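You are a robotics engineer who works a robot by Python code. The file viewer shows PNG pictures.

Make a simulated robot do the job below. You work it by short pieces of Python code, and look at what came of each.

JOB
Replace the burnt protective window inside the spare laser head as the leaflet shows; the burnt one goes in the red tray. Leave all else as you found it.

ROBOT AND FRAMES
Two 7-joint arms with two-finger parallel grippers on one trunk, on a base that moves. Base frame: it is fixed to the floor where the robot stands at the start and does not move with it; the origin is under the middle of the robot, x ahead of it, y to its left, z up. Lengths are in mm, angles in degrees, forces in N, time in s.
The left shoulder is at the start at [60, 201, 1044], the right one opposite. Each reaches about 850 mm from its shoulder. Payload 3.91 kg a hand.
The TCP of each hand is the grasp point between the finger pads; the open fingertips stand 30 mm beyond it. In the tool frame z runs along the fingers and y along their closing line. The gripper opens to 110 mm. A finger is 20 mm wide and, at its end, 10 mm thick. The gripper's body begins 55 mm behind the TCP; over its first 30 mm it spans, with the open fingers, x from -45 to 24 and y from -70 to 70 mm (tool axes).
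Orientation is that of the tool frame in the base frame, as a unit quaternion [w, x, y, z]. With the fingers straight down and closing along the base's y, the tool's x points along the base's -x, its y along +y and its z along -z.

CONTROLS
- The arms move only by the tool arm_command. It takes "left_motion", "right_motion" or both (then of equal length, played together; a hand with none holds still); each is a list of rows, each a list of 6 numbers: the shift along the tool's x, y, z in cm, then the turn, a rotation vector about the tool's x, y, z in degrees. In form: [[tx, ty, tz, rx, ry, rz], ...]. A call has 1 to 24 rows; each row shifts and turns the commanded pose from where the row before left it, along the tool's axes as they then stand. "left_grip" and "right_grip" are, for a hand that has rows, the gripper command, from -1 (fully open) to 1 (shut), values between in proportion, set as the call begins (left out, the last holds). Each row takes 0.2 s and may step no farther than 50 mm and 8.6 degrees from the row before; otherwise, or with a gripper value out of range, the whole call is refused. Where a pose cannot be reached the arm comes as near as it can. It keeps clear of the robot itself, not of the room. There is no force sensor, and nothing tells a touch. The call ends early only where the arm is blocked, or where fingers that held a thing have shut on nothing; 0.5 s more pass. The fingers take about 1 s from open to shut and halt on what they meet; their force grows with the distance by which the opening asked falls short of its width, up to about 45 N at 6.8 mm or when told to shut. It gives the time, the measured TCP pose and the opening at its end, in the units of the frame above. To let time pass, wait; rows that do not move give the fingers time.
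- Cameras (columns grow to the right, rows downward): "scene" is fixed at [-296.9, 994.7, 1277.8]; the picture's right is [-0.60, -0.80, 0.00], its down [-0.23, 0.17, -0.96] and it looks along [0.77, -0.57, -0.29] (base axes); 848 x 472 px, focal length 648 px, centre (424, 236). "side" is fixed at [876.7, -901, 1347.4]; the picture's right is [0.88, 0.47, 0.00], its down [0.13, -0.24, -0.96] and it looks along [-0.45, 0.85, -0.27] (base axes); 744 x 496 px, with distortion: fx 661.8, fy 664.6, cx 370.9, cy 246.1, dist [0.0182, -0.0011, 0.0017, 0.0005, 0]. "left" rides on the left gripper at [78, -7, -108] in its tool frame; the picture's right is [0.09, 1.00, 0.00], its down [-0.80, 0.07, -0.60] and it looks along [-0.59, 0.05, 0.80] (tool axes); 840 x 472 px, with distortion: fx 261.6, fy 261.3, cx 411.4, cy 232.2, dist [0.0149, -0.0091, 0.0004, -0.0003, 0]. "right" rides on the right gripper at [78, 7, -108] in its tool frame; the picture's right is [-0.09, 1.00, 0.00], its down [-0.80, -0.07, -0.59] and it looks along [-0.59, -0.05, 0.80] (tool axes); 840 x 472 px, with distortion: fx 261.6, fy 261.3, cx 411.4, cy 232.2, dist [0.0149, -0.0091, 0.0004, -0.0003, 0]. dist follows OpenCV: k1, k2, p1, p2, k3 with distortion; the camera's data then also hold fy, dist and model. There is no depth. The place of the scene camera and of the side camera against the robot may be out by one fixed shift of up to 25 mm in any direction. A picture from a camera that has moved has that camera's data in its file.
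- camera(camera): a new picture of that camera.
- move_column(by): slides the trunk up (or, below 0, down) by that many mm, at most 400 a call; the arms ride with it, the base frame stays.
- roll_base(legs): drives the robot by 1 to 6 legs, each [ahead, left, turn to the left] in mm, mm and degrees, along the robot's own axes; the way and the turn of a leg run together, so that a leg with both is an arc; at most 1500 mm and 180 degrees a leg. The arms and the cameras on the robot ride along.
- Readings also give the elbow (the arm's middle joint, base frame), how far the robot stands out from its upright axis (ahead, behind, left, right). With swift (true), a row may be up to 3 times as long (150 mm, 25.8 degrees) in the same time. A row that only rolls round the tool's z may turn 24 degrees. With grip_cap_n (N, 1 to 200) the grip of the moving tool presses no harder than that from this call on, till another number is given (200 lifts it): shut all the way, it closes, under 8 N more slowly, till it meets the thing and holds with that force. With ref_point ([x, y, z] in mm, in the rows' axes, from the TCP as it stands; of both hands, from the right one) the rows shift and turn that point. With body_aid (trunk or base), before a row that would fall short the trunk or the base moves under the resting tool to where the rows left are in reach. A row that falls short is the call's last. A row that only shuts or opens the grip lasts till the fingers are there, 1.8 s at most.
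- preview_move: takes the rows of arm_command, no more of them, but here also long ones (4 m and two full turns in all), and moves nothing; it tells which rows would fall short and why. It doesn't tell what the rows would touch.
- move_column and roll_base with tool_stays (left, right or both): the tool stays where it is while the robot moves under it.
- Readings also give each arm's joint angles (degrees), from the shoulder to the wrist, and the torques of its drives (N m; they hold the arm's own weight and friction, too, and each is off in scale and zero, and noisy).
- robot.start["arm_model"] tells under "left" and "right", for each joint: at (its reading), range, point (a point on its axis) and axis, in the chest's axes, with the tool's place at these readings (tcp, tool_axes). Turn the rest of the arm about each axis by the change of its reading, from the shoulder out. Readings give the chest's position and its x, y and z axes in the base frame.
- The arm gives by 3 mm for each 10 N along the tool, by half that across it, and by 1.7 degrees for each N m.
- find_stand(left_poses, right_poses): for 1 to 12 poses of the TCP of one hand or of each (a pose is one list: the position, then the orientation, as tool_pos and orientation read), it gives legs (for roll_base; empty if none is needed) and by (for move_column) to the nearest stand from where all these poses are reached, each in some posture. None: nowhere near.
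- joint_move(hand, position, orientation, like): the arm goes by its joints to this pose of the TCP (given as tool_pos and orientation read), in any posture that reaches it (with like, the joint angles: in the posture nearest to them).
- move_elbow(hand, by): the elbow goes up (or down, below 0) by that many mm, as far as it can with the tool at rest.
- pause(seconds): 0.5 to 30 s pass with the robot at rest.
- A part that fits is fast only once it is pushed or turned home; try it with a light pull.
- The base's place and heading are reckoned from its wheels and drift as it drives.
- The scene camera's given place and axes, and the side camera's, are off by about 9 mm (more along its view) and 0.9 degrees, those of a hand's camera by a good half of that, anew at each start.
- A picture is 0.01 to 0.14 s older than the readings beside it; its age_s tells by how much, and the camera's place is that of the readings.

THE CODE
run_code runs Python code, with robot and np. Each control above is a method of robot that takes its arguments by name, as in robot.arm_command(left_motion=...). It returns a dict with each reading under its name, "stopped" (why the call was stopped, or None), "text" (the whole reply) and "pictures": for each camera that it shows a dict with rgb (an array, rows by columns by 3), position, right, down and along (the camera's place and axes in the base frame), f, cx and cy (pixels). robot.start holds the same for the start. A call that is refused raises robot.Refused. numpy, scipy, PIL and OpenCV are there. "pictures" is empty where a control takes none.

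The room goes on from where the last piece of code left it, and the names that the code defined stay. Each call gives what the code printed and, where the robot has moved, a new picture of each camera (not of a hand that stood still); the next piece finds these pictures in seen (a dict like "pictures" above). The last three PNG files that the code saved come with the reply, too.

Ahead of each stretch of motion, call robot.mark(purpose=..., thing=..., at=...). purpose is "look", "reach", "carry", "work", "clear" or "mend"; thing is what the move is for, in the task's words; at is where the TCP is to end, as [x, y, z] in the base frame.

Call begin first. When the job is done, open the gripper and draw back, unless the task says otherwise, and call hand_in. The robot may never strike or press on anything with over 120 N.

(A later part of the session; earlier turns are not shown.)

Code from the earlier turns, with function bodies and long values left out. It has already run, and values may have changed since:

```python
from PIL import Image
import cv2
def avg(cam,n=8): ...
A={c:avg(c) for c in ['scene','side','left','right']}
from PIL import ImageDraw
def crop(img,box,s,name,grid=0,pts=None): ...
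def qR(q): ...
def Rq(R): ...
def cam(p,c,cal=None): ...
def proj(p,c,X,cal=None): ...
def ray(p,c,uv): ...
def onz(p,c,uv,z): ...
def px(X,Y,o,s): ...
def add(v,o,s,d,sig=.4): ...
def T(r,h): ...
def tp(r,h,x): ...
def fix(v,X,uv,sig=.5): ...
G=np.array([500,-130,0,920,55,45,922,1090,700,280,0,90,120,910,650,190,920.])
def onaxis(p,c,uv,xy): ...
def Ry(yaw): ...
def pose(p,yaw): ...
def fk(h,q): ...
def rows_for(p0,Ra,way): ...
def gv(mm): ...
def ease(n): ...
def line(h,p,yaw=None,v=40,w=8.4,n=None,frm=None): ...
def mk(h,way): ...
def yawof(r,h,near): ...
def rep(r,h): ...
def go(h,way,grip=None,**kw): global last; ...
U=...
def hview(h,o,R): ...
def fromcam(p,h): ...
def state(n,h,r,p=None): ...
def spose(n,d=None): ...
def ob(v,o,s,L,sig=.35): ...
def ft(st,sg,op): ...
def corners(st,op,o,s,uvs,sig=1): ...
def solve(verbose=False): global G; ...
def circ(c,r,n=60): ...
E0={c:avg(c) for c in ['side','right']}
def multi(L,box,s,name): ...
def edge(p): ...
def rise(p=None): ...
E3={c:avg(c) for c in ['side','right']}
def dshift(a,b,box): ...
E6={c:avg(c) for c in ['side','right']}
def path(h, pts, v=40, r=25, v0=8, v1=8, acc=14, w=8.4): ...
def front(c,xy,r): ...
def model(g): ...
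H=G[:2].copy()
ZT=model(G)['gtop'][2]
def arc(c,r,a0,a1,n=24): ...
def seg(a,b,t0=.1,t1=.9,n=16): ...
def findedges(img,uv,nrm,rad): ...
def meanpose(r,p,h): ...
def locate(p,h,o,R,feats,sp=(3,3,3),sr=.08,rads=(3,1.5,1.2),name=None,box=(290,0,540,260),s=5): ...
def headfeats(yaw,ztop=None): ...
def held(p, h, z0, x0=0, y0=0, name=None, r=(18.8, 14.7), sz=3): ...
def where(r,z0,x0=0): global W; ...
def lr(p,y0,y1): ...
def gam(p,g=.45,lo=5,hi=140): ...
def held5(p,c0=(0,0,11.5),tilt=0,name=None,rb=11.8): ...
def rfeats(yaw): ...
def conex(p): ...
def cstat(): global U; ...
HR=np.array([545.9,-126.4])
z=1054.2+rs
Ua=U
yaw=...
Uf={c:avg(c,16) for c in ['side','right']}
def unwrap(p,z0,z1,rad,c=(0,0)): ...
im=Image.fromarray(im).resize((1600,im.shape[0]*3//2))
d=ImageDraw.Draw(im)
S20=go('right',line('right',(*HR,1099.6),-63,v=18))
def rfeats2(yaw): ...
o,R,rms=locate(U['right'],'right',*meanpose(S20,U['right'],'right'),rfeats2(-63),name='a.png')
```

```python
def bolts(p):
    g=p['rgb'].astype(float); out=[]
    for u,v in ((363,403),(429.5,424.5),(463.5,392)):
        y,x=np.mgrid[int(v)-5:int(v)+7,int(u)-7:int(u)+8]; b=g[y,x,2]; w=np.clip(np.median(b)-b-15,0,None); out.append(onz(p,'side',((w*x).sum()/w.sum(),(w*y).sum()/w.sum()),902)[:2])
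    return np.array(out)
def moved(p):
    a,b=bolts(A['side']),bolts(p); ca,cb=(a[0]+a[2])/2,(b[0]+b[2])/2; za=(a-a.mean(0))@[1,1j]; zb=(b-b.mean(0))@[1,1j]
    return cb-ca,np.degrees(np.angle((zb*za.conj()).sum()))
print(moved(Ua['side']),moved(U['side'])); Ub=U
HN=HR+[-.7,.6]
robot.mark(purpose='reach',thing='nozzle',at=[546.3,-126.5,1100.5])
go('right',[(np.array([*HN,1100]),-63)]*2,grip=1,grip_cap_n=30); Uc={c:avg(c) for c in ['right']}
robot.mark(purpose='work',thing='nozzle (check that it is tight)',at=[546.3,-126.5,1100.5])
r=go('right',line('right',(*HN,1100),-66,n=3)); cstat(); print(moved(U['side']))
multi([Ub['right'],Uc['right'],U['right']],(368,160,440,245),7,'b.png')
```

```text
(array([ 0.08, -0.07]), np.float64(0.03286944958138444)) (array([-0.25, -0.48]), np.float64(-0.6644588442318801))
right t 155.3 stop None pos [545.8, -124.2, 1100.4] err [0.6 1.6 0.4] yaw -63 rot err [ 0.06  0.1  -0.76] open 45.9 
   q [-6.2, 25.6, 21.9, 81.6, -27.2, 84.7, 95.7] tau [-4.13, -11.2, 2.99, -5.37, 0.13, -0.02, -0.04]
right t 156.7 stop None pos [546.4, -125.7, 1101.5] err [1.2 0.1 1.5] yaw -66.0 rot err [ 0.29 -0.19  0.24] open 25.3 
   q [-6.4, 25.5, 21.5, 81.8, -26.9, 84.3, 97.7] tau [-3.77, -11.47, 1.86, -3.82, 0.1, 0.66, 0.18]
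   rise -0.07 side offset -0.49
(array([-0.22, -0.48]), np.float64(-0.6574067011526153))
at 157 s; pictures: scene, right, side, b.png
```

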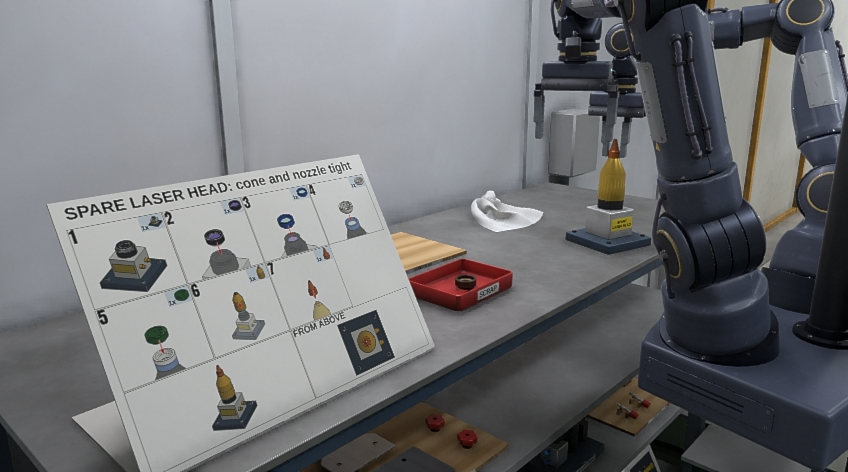

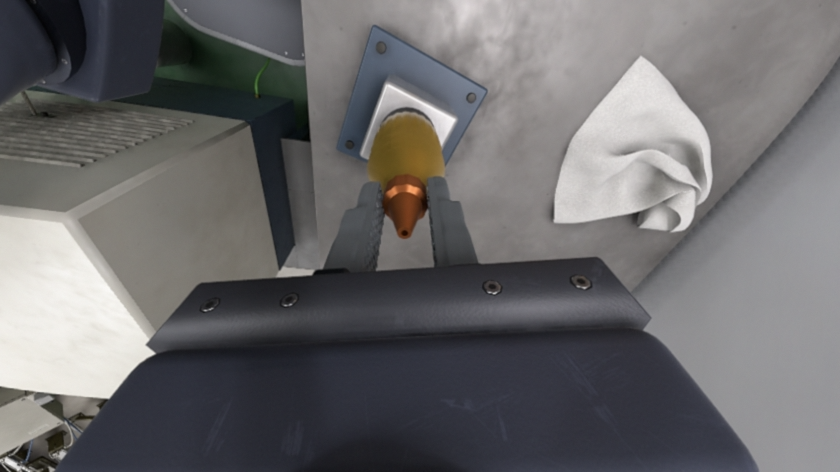

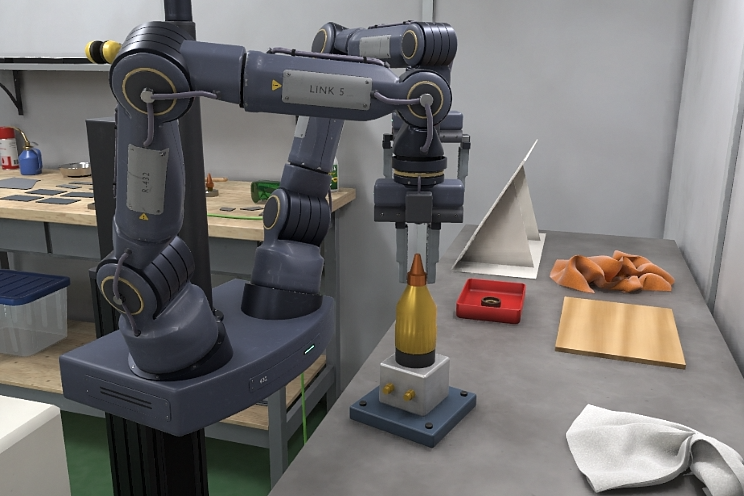

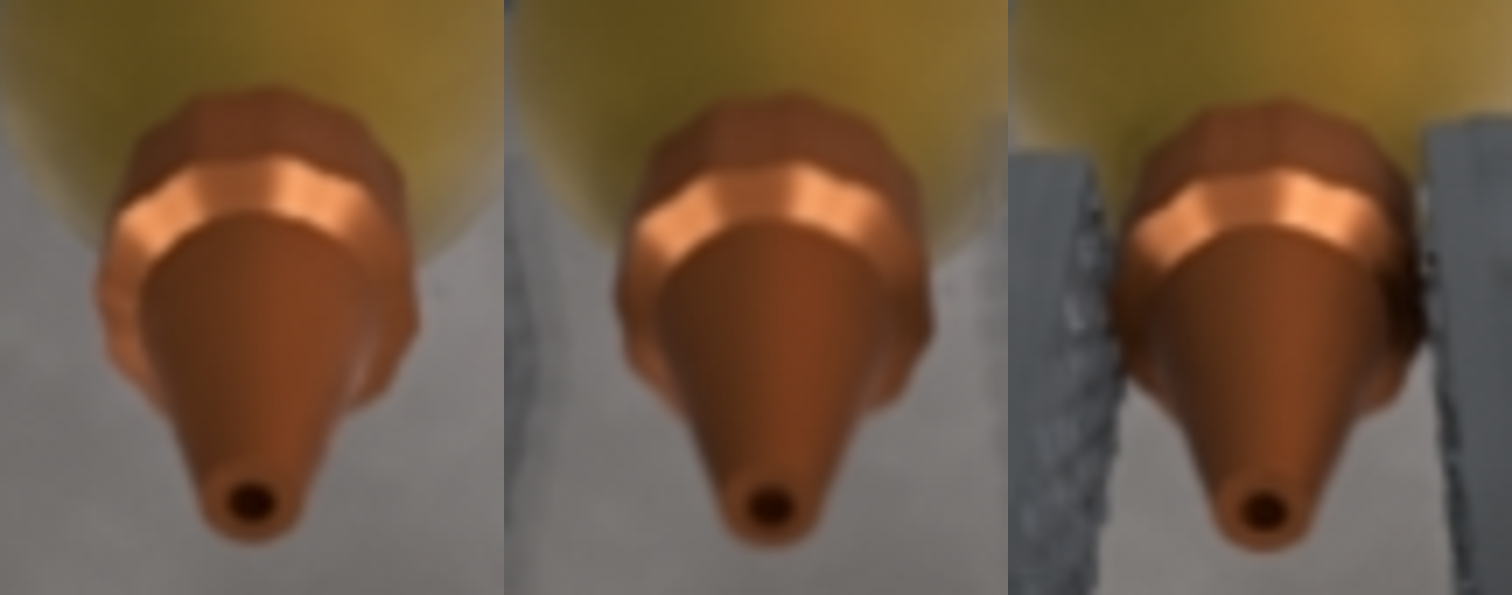

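```python
Ud=U
r=go('right',line('right',(*HN,1100.2),-68.5,n=3)); cstat(); print(moved(U['side']))
im=np.vstack([unwrap(p['right'],36,12,13,c=(0,0)) for p in (Ub,Ud,U)]); im=Image.fromarray(im).resize((1600,im.shape[0]*2)); d=ImageDraw.Draw(im)
for t in range(-90,91,15): d.line([((t+100)*8,0),((t+100)*8,12)],fill=(0,0,255)); d.text(((t+100)*8+2,10),str(t),fill=(0,0,255))
im.save('a.png')
```

```text
right t 157.5 stop None pos [546.3, -125.2, 1101.5] err [1.1 0.6 1.3] yaw -68.5 rot err [ 0.12 -0.22  0.01] open 25.2 
   q [-7.0, 25.5, 21.0, 81.7, -26.9, 84.3, 100.3] tau [-3.79, -10.87, 1.92, -4.33, -0.04, 0.77, 0.13]
   rise -0.06 side offset -0.51
(array([-0.22, -0.52]), np.float64(-0.6610126567314323))
at 157 s; pictures: scene, side, a.png
```

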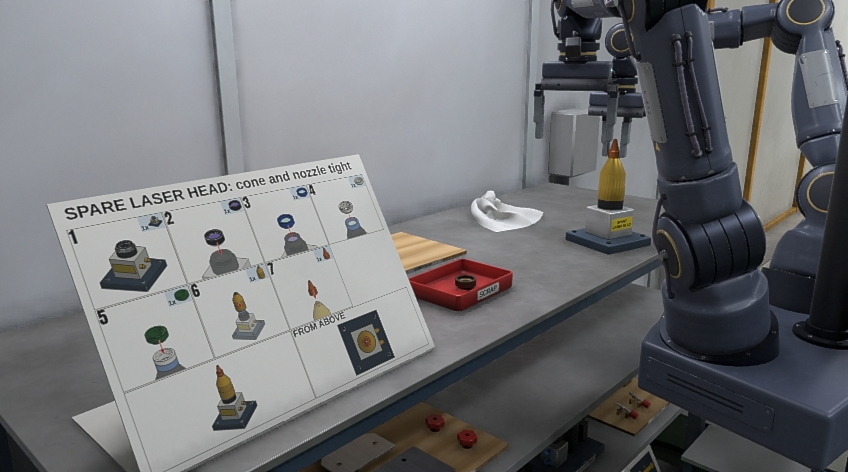

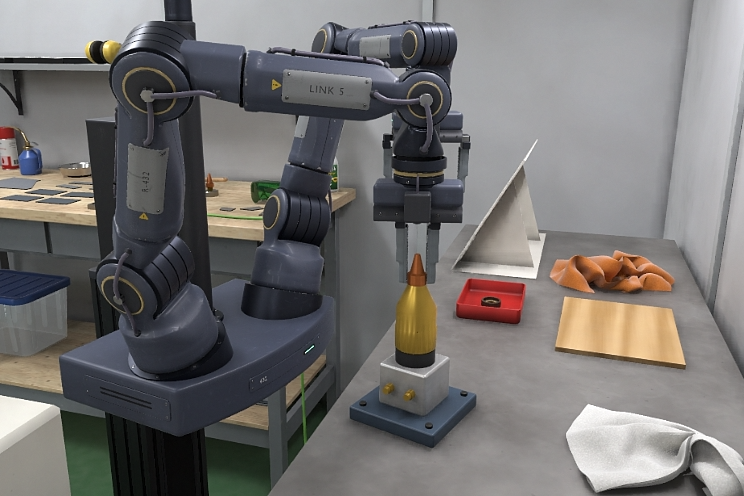

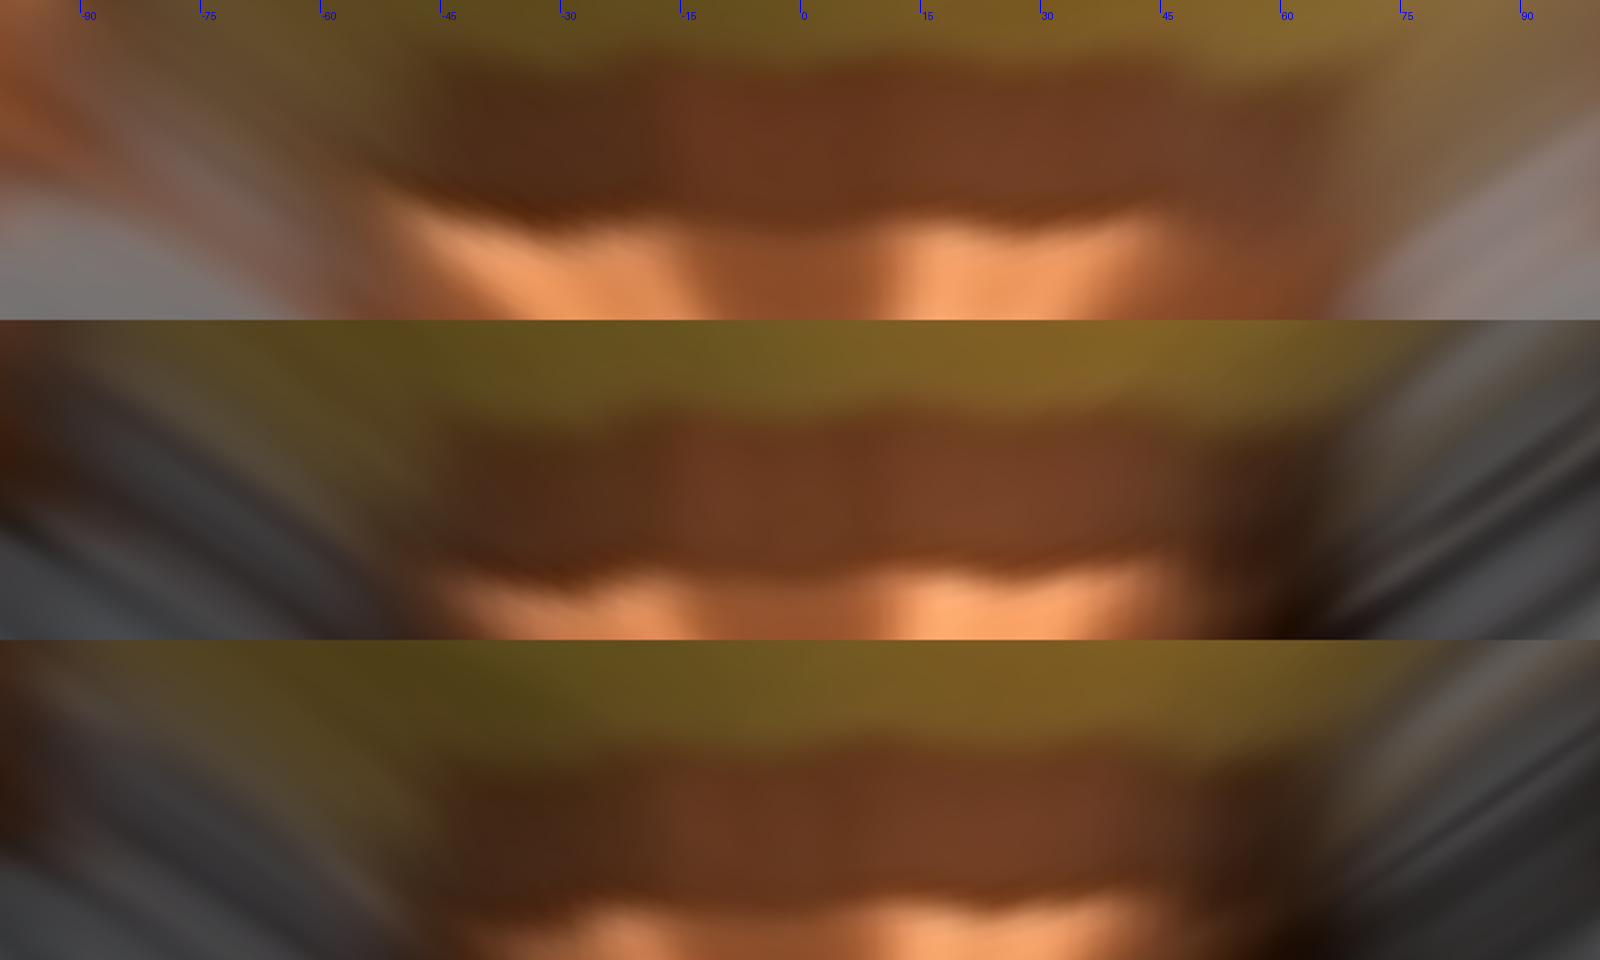

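```python
def tipc(p):
    g=p['rgb'].astype(float)[:,:,0]; y,x=np.mgrid[228:237,399:409]; w=np.clip(75-g[y,x],0,None); return np.array([(w*x).sum(),(w*y).sum()])/w.sum()
pv0=hview('right',np.zeros(3),np.eye(3))
for n,p,zt in (('open',Ub,-8.4),('-66',Ud,-7.3),('-68.5',U,-7.3)):
    c=onz(pv0,'right',tipc(p['right']),zt); im=unwrap(p['right'],38,26,13,c=c[:2]).astype(float)
    hue=(im[:,:,1]/(im[:,:,0]+1)); a=np.arange(-100,100,.25); m=(a>-30)&(a<=30)
    prof=((hue-hue[-12:].mean(0))/(hue[:12].mean(0)-hue[-12:].mean(0))).sum(0)[m]
    Am=np.stack([np.cos(np.radians(12*a[m])),np.sin(np.radians(12*a[m])),a[m]*0+1,a[m],a[m]**2],1); k_=np.linalg.lstsq(Am,-prof,rcond=None)[0]
    print(n,c,'vertex angle',round(np.degrees(np.arctan2(k_[1],k_[0]))/12%30,2))
multi([p['side'] for p in (Ub,Ud,U)],(402,262,432,292),17,'b.png')
```

```text
open [ 1.25  0.21 -8.4 ] vertex angle 15.19
-66 [-0.36  0.37 -7.3 ] vertex angle 12.2
-68.5 [-0.93  0.37 -7.3 ] vertex angle 8.27
at 157 s; pictures: b.png
```

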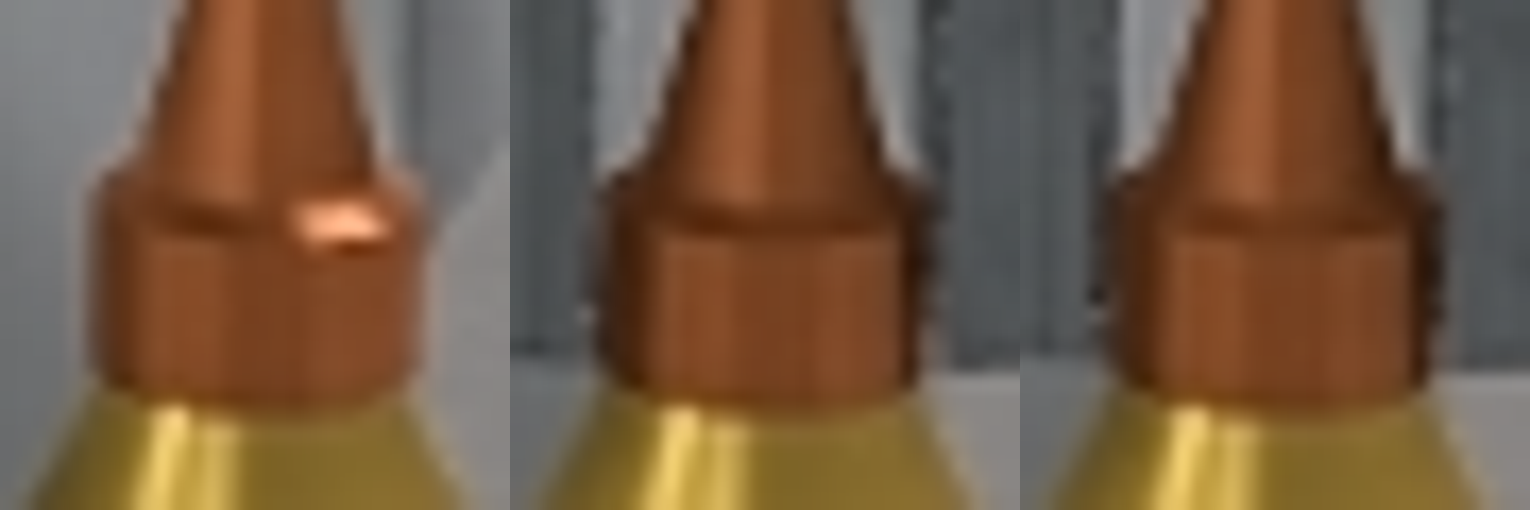

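```python
robot.mark(purpose='clear',thing='spare laser head',at=[470,-240,1200])
go('right',[(np.array([*HN,1101]),-68.5)],grip=gv(60))
r=go('right',path('right',[((*HN,1175),-68.5),((470,-240,1200),-68.5)],v=40,r=25,v0=12,acc=14,v1=12),grip=-1)
Z={c:avg(c) for c in ['side','scene','right','left']}
print(rise(Z['side']),moved(Z['side']))
multi([A['side'],Z['side']],(335,240,535,455),4,'a.png'); multi([A['scene'],Z['scene']],(385,130,660,320),3,'b.png')
d=np.abs(Z['side']['rgb'].astype(float)/Z['side']['rgb'][380:480,480:560].mean()*A['side']['rgb'][380:480,480:560].mean()-A['side']['rgb'])*3
Image.fromarray(np.clip(d,0,255).astype(np.uint8)).save('c.png')
```

```text
right t 158.2 stop None pos [545.3, -126.4, 1102.2] err [ 0.1 -0.6  1.2] yaw -68.5 rot err [ 0.12 -0.22 -0.56] open 60.3 
   q [-7.0, 25.3, 20.9, 81.8, -26.8, 84.3, 100.7] tau [-4.82, -11.0, 2.79, -5.62, 0.03, 0.0, 0.05]
right t 160.4 stop None pos [469.9, -239.4, 1202.3] err [-0.1  0.6  2.3] yaw -68.5 rot err [ 0.09 -0.06 -0.47] open 109.9 
   q [0.3, 6.0, 17.1, 80.9, -21.1, 98.7, 83.6] tau [-3.14, -7.0, 2.58, -5.76, -0.07, 0.02, 0.04]
-0.1 (array([-0.2 , -0.48]), np.float64(-0.6526736283846423))
at 160 s; pictures: scene, right, side, a.png, b.png, c.png
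```

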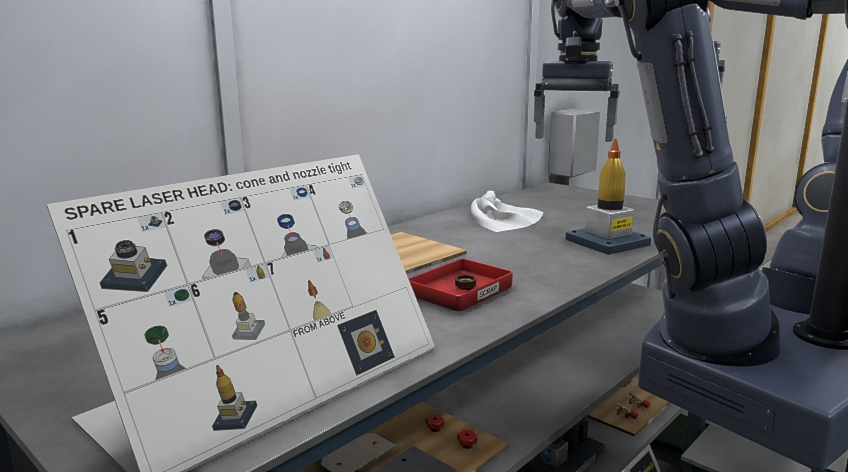

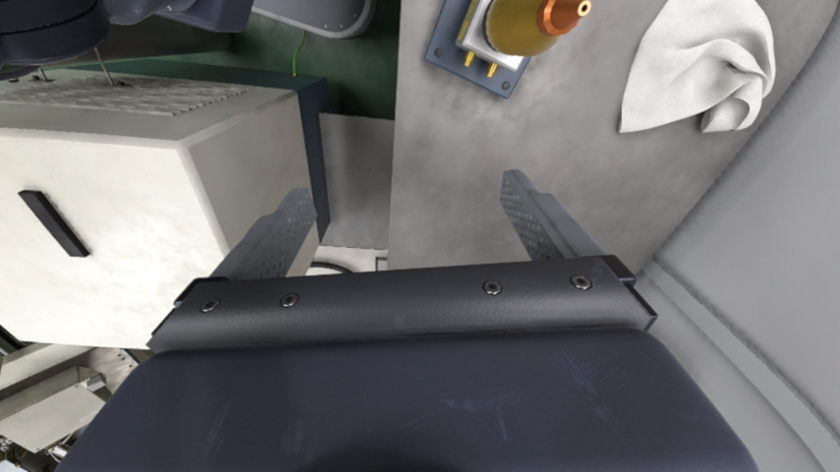

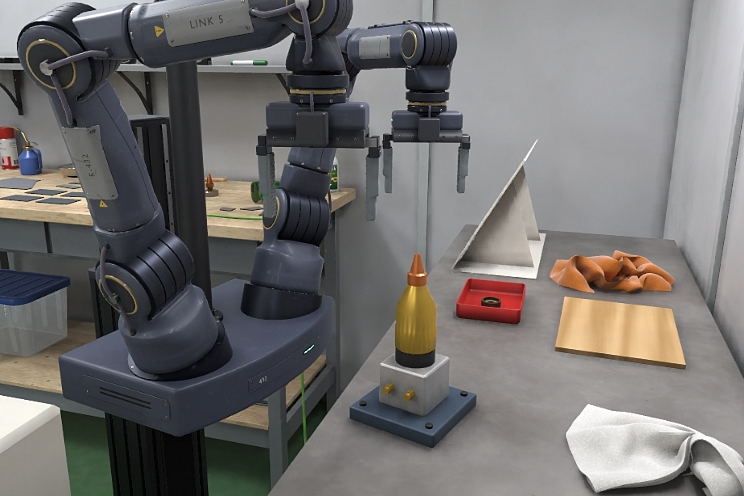

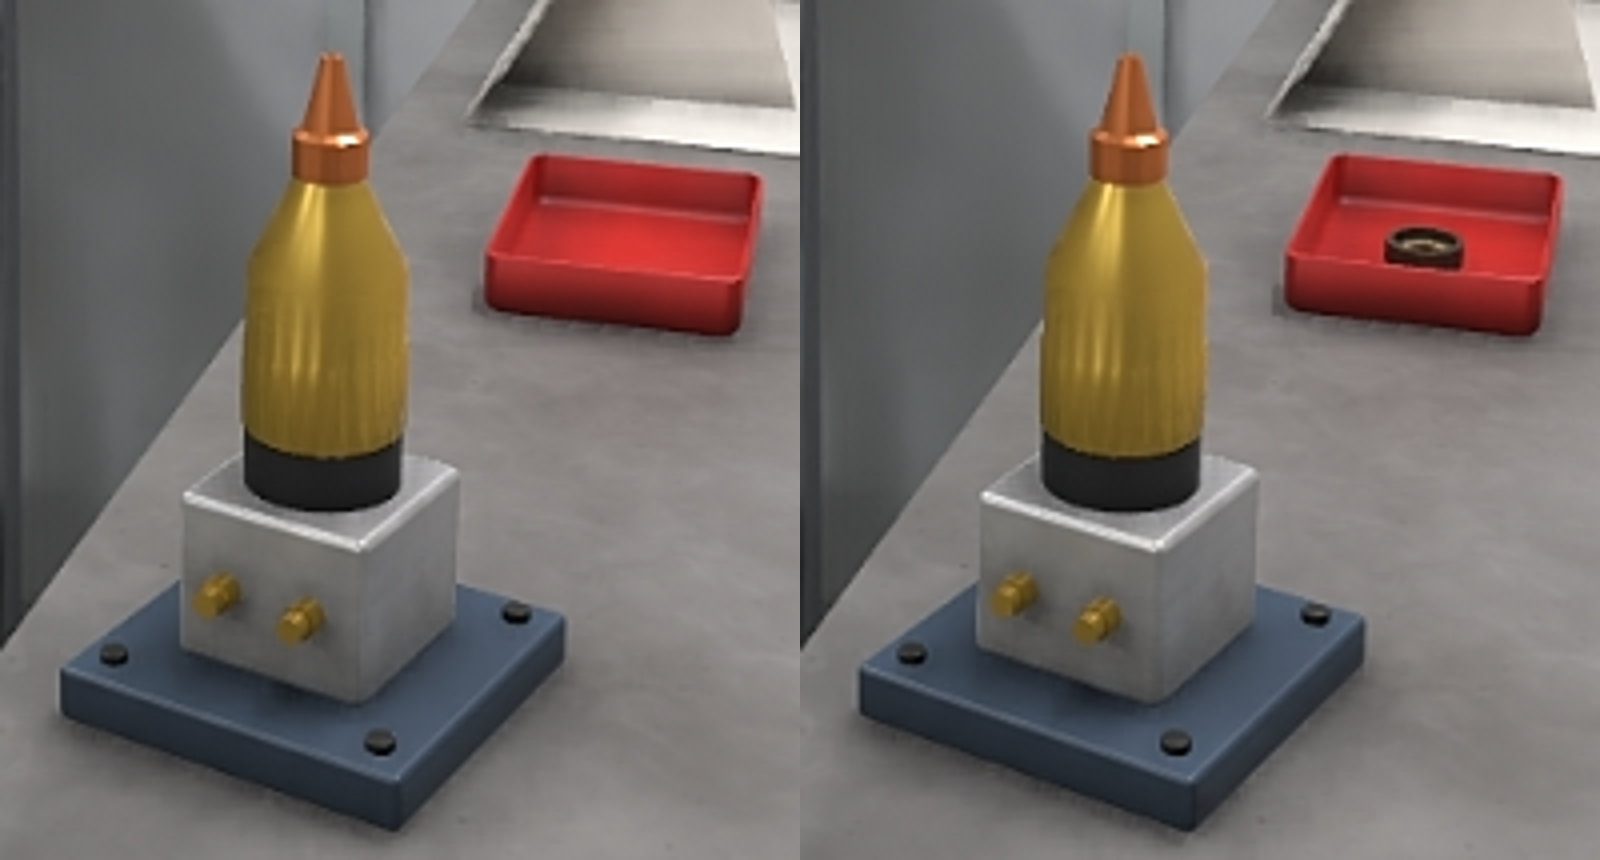

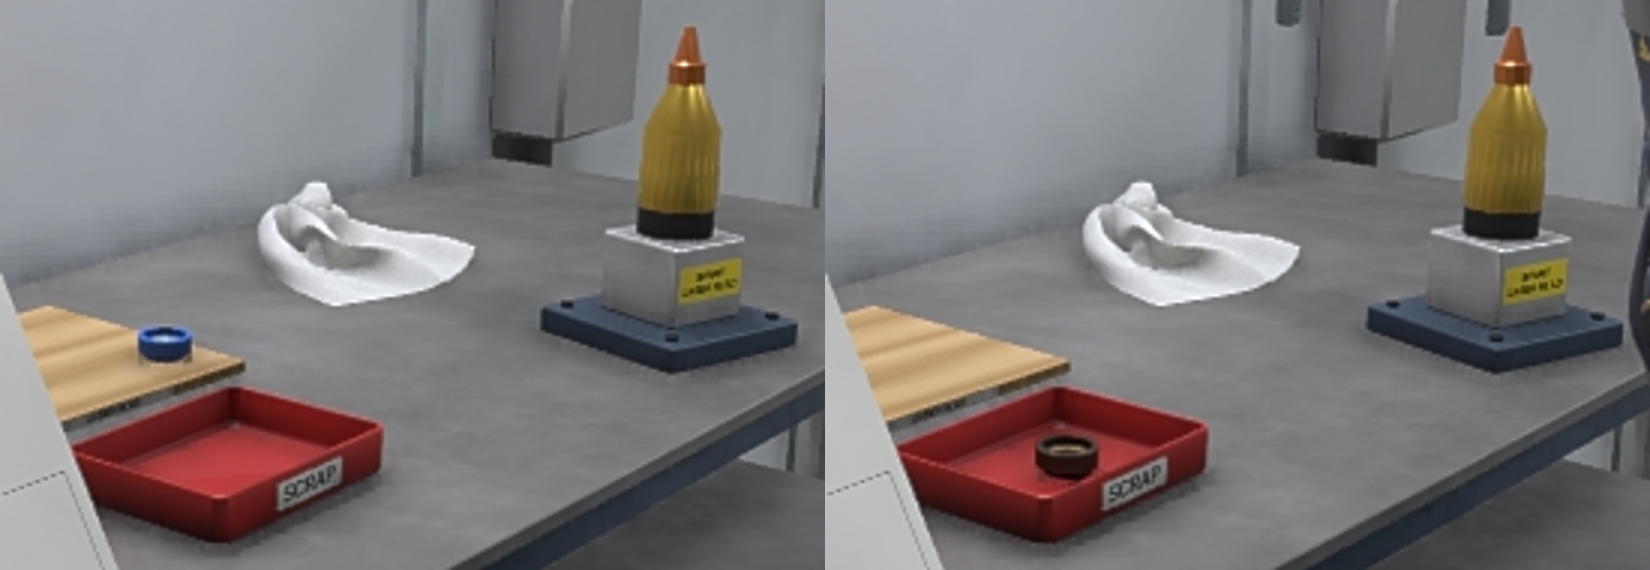

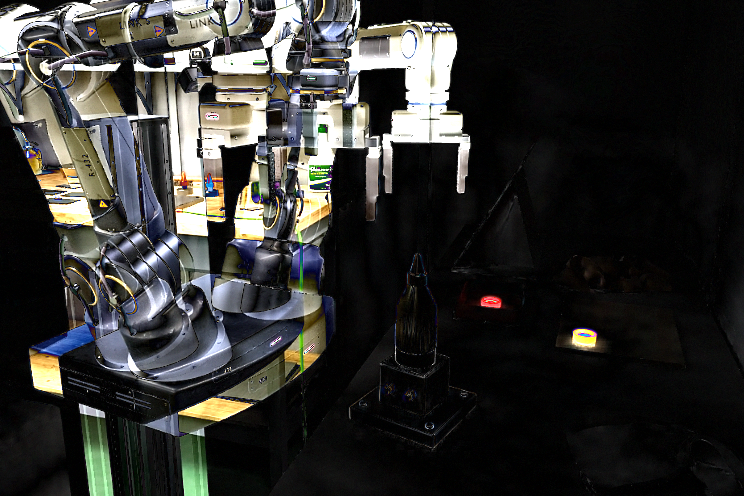

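Request:
hand_in()

```text
Handed in.
```

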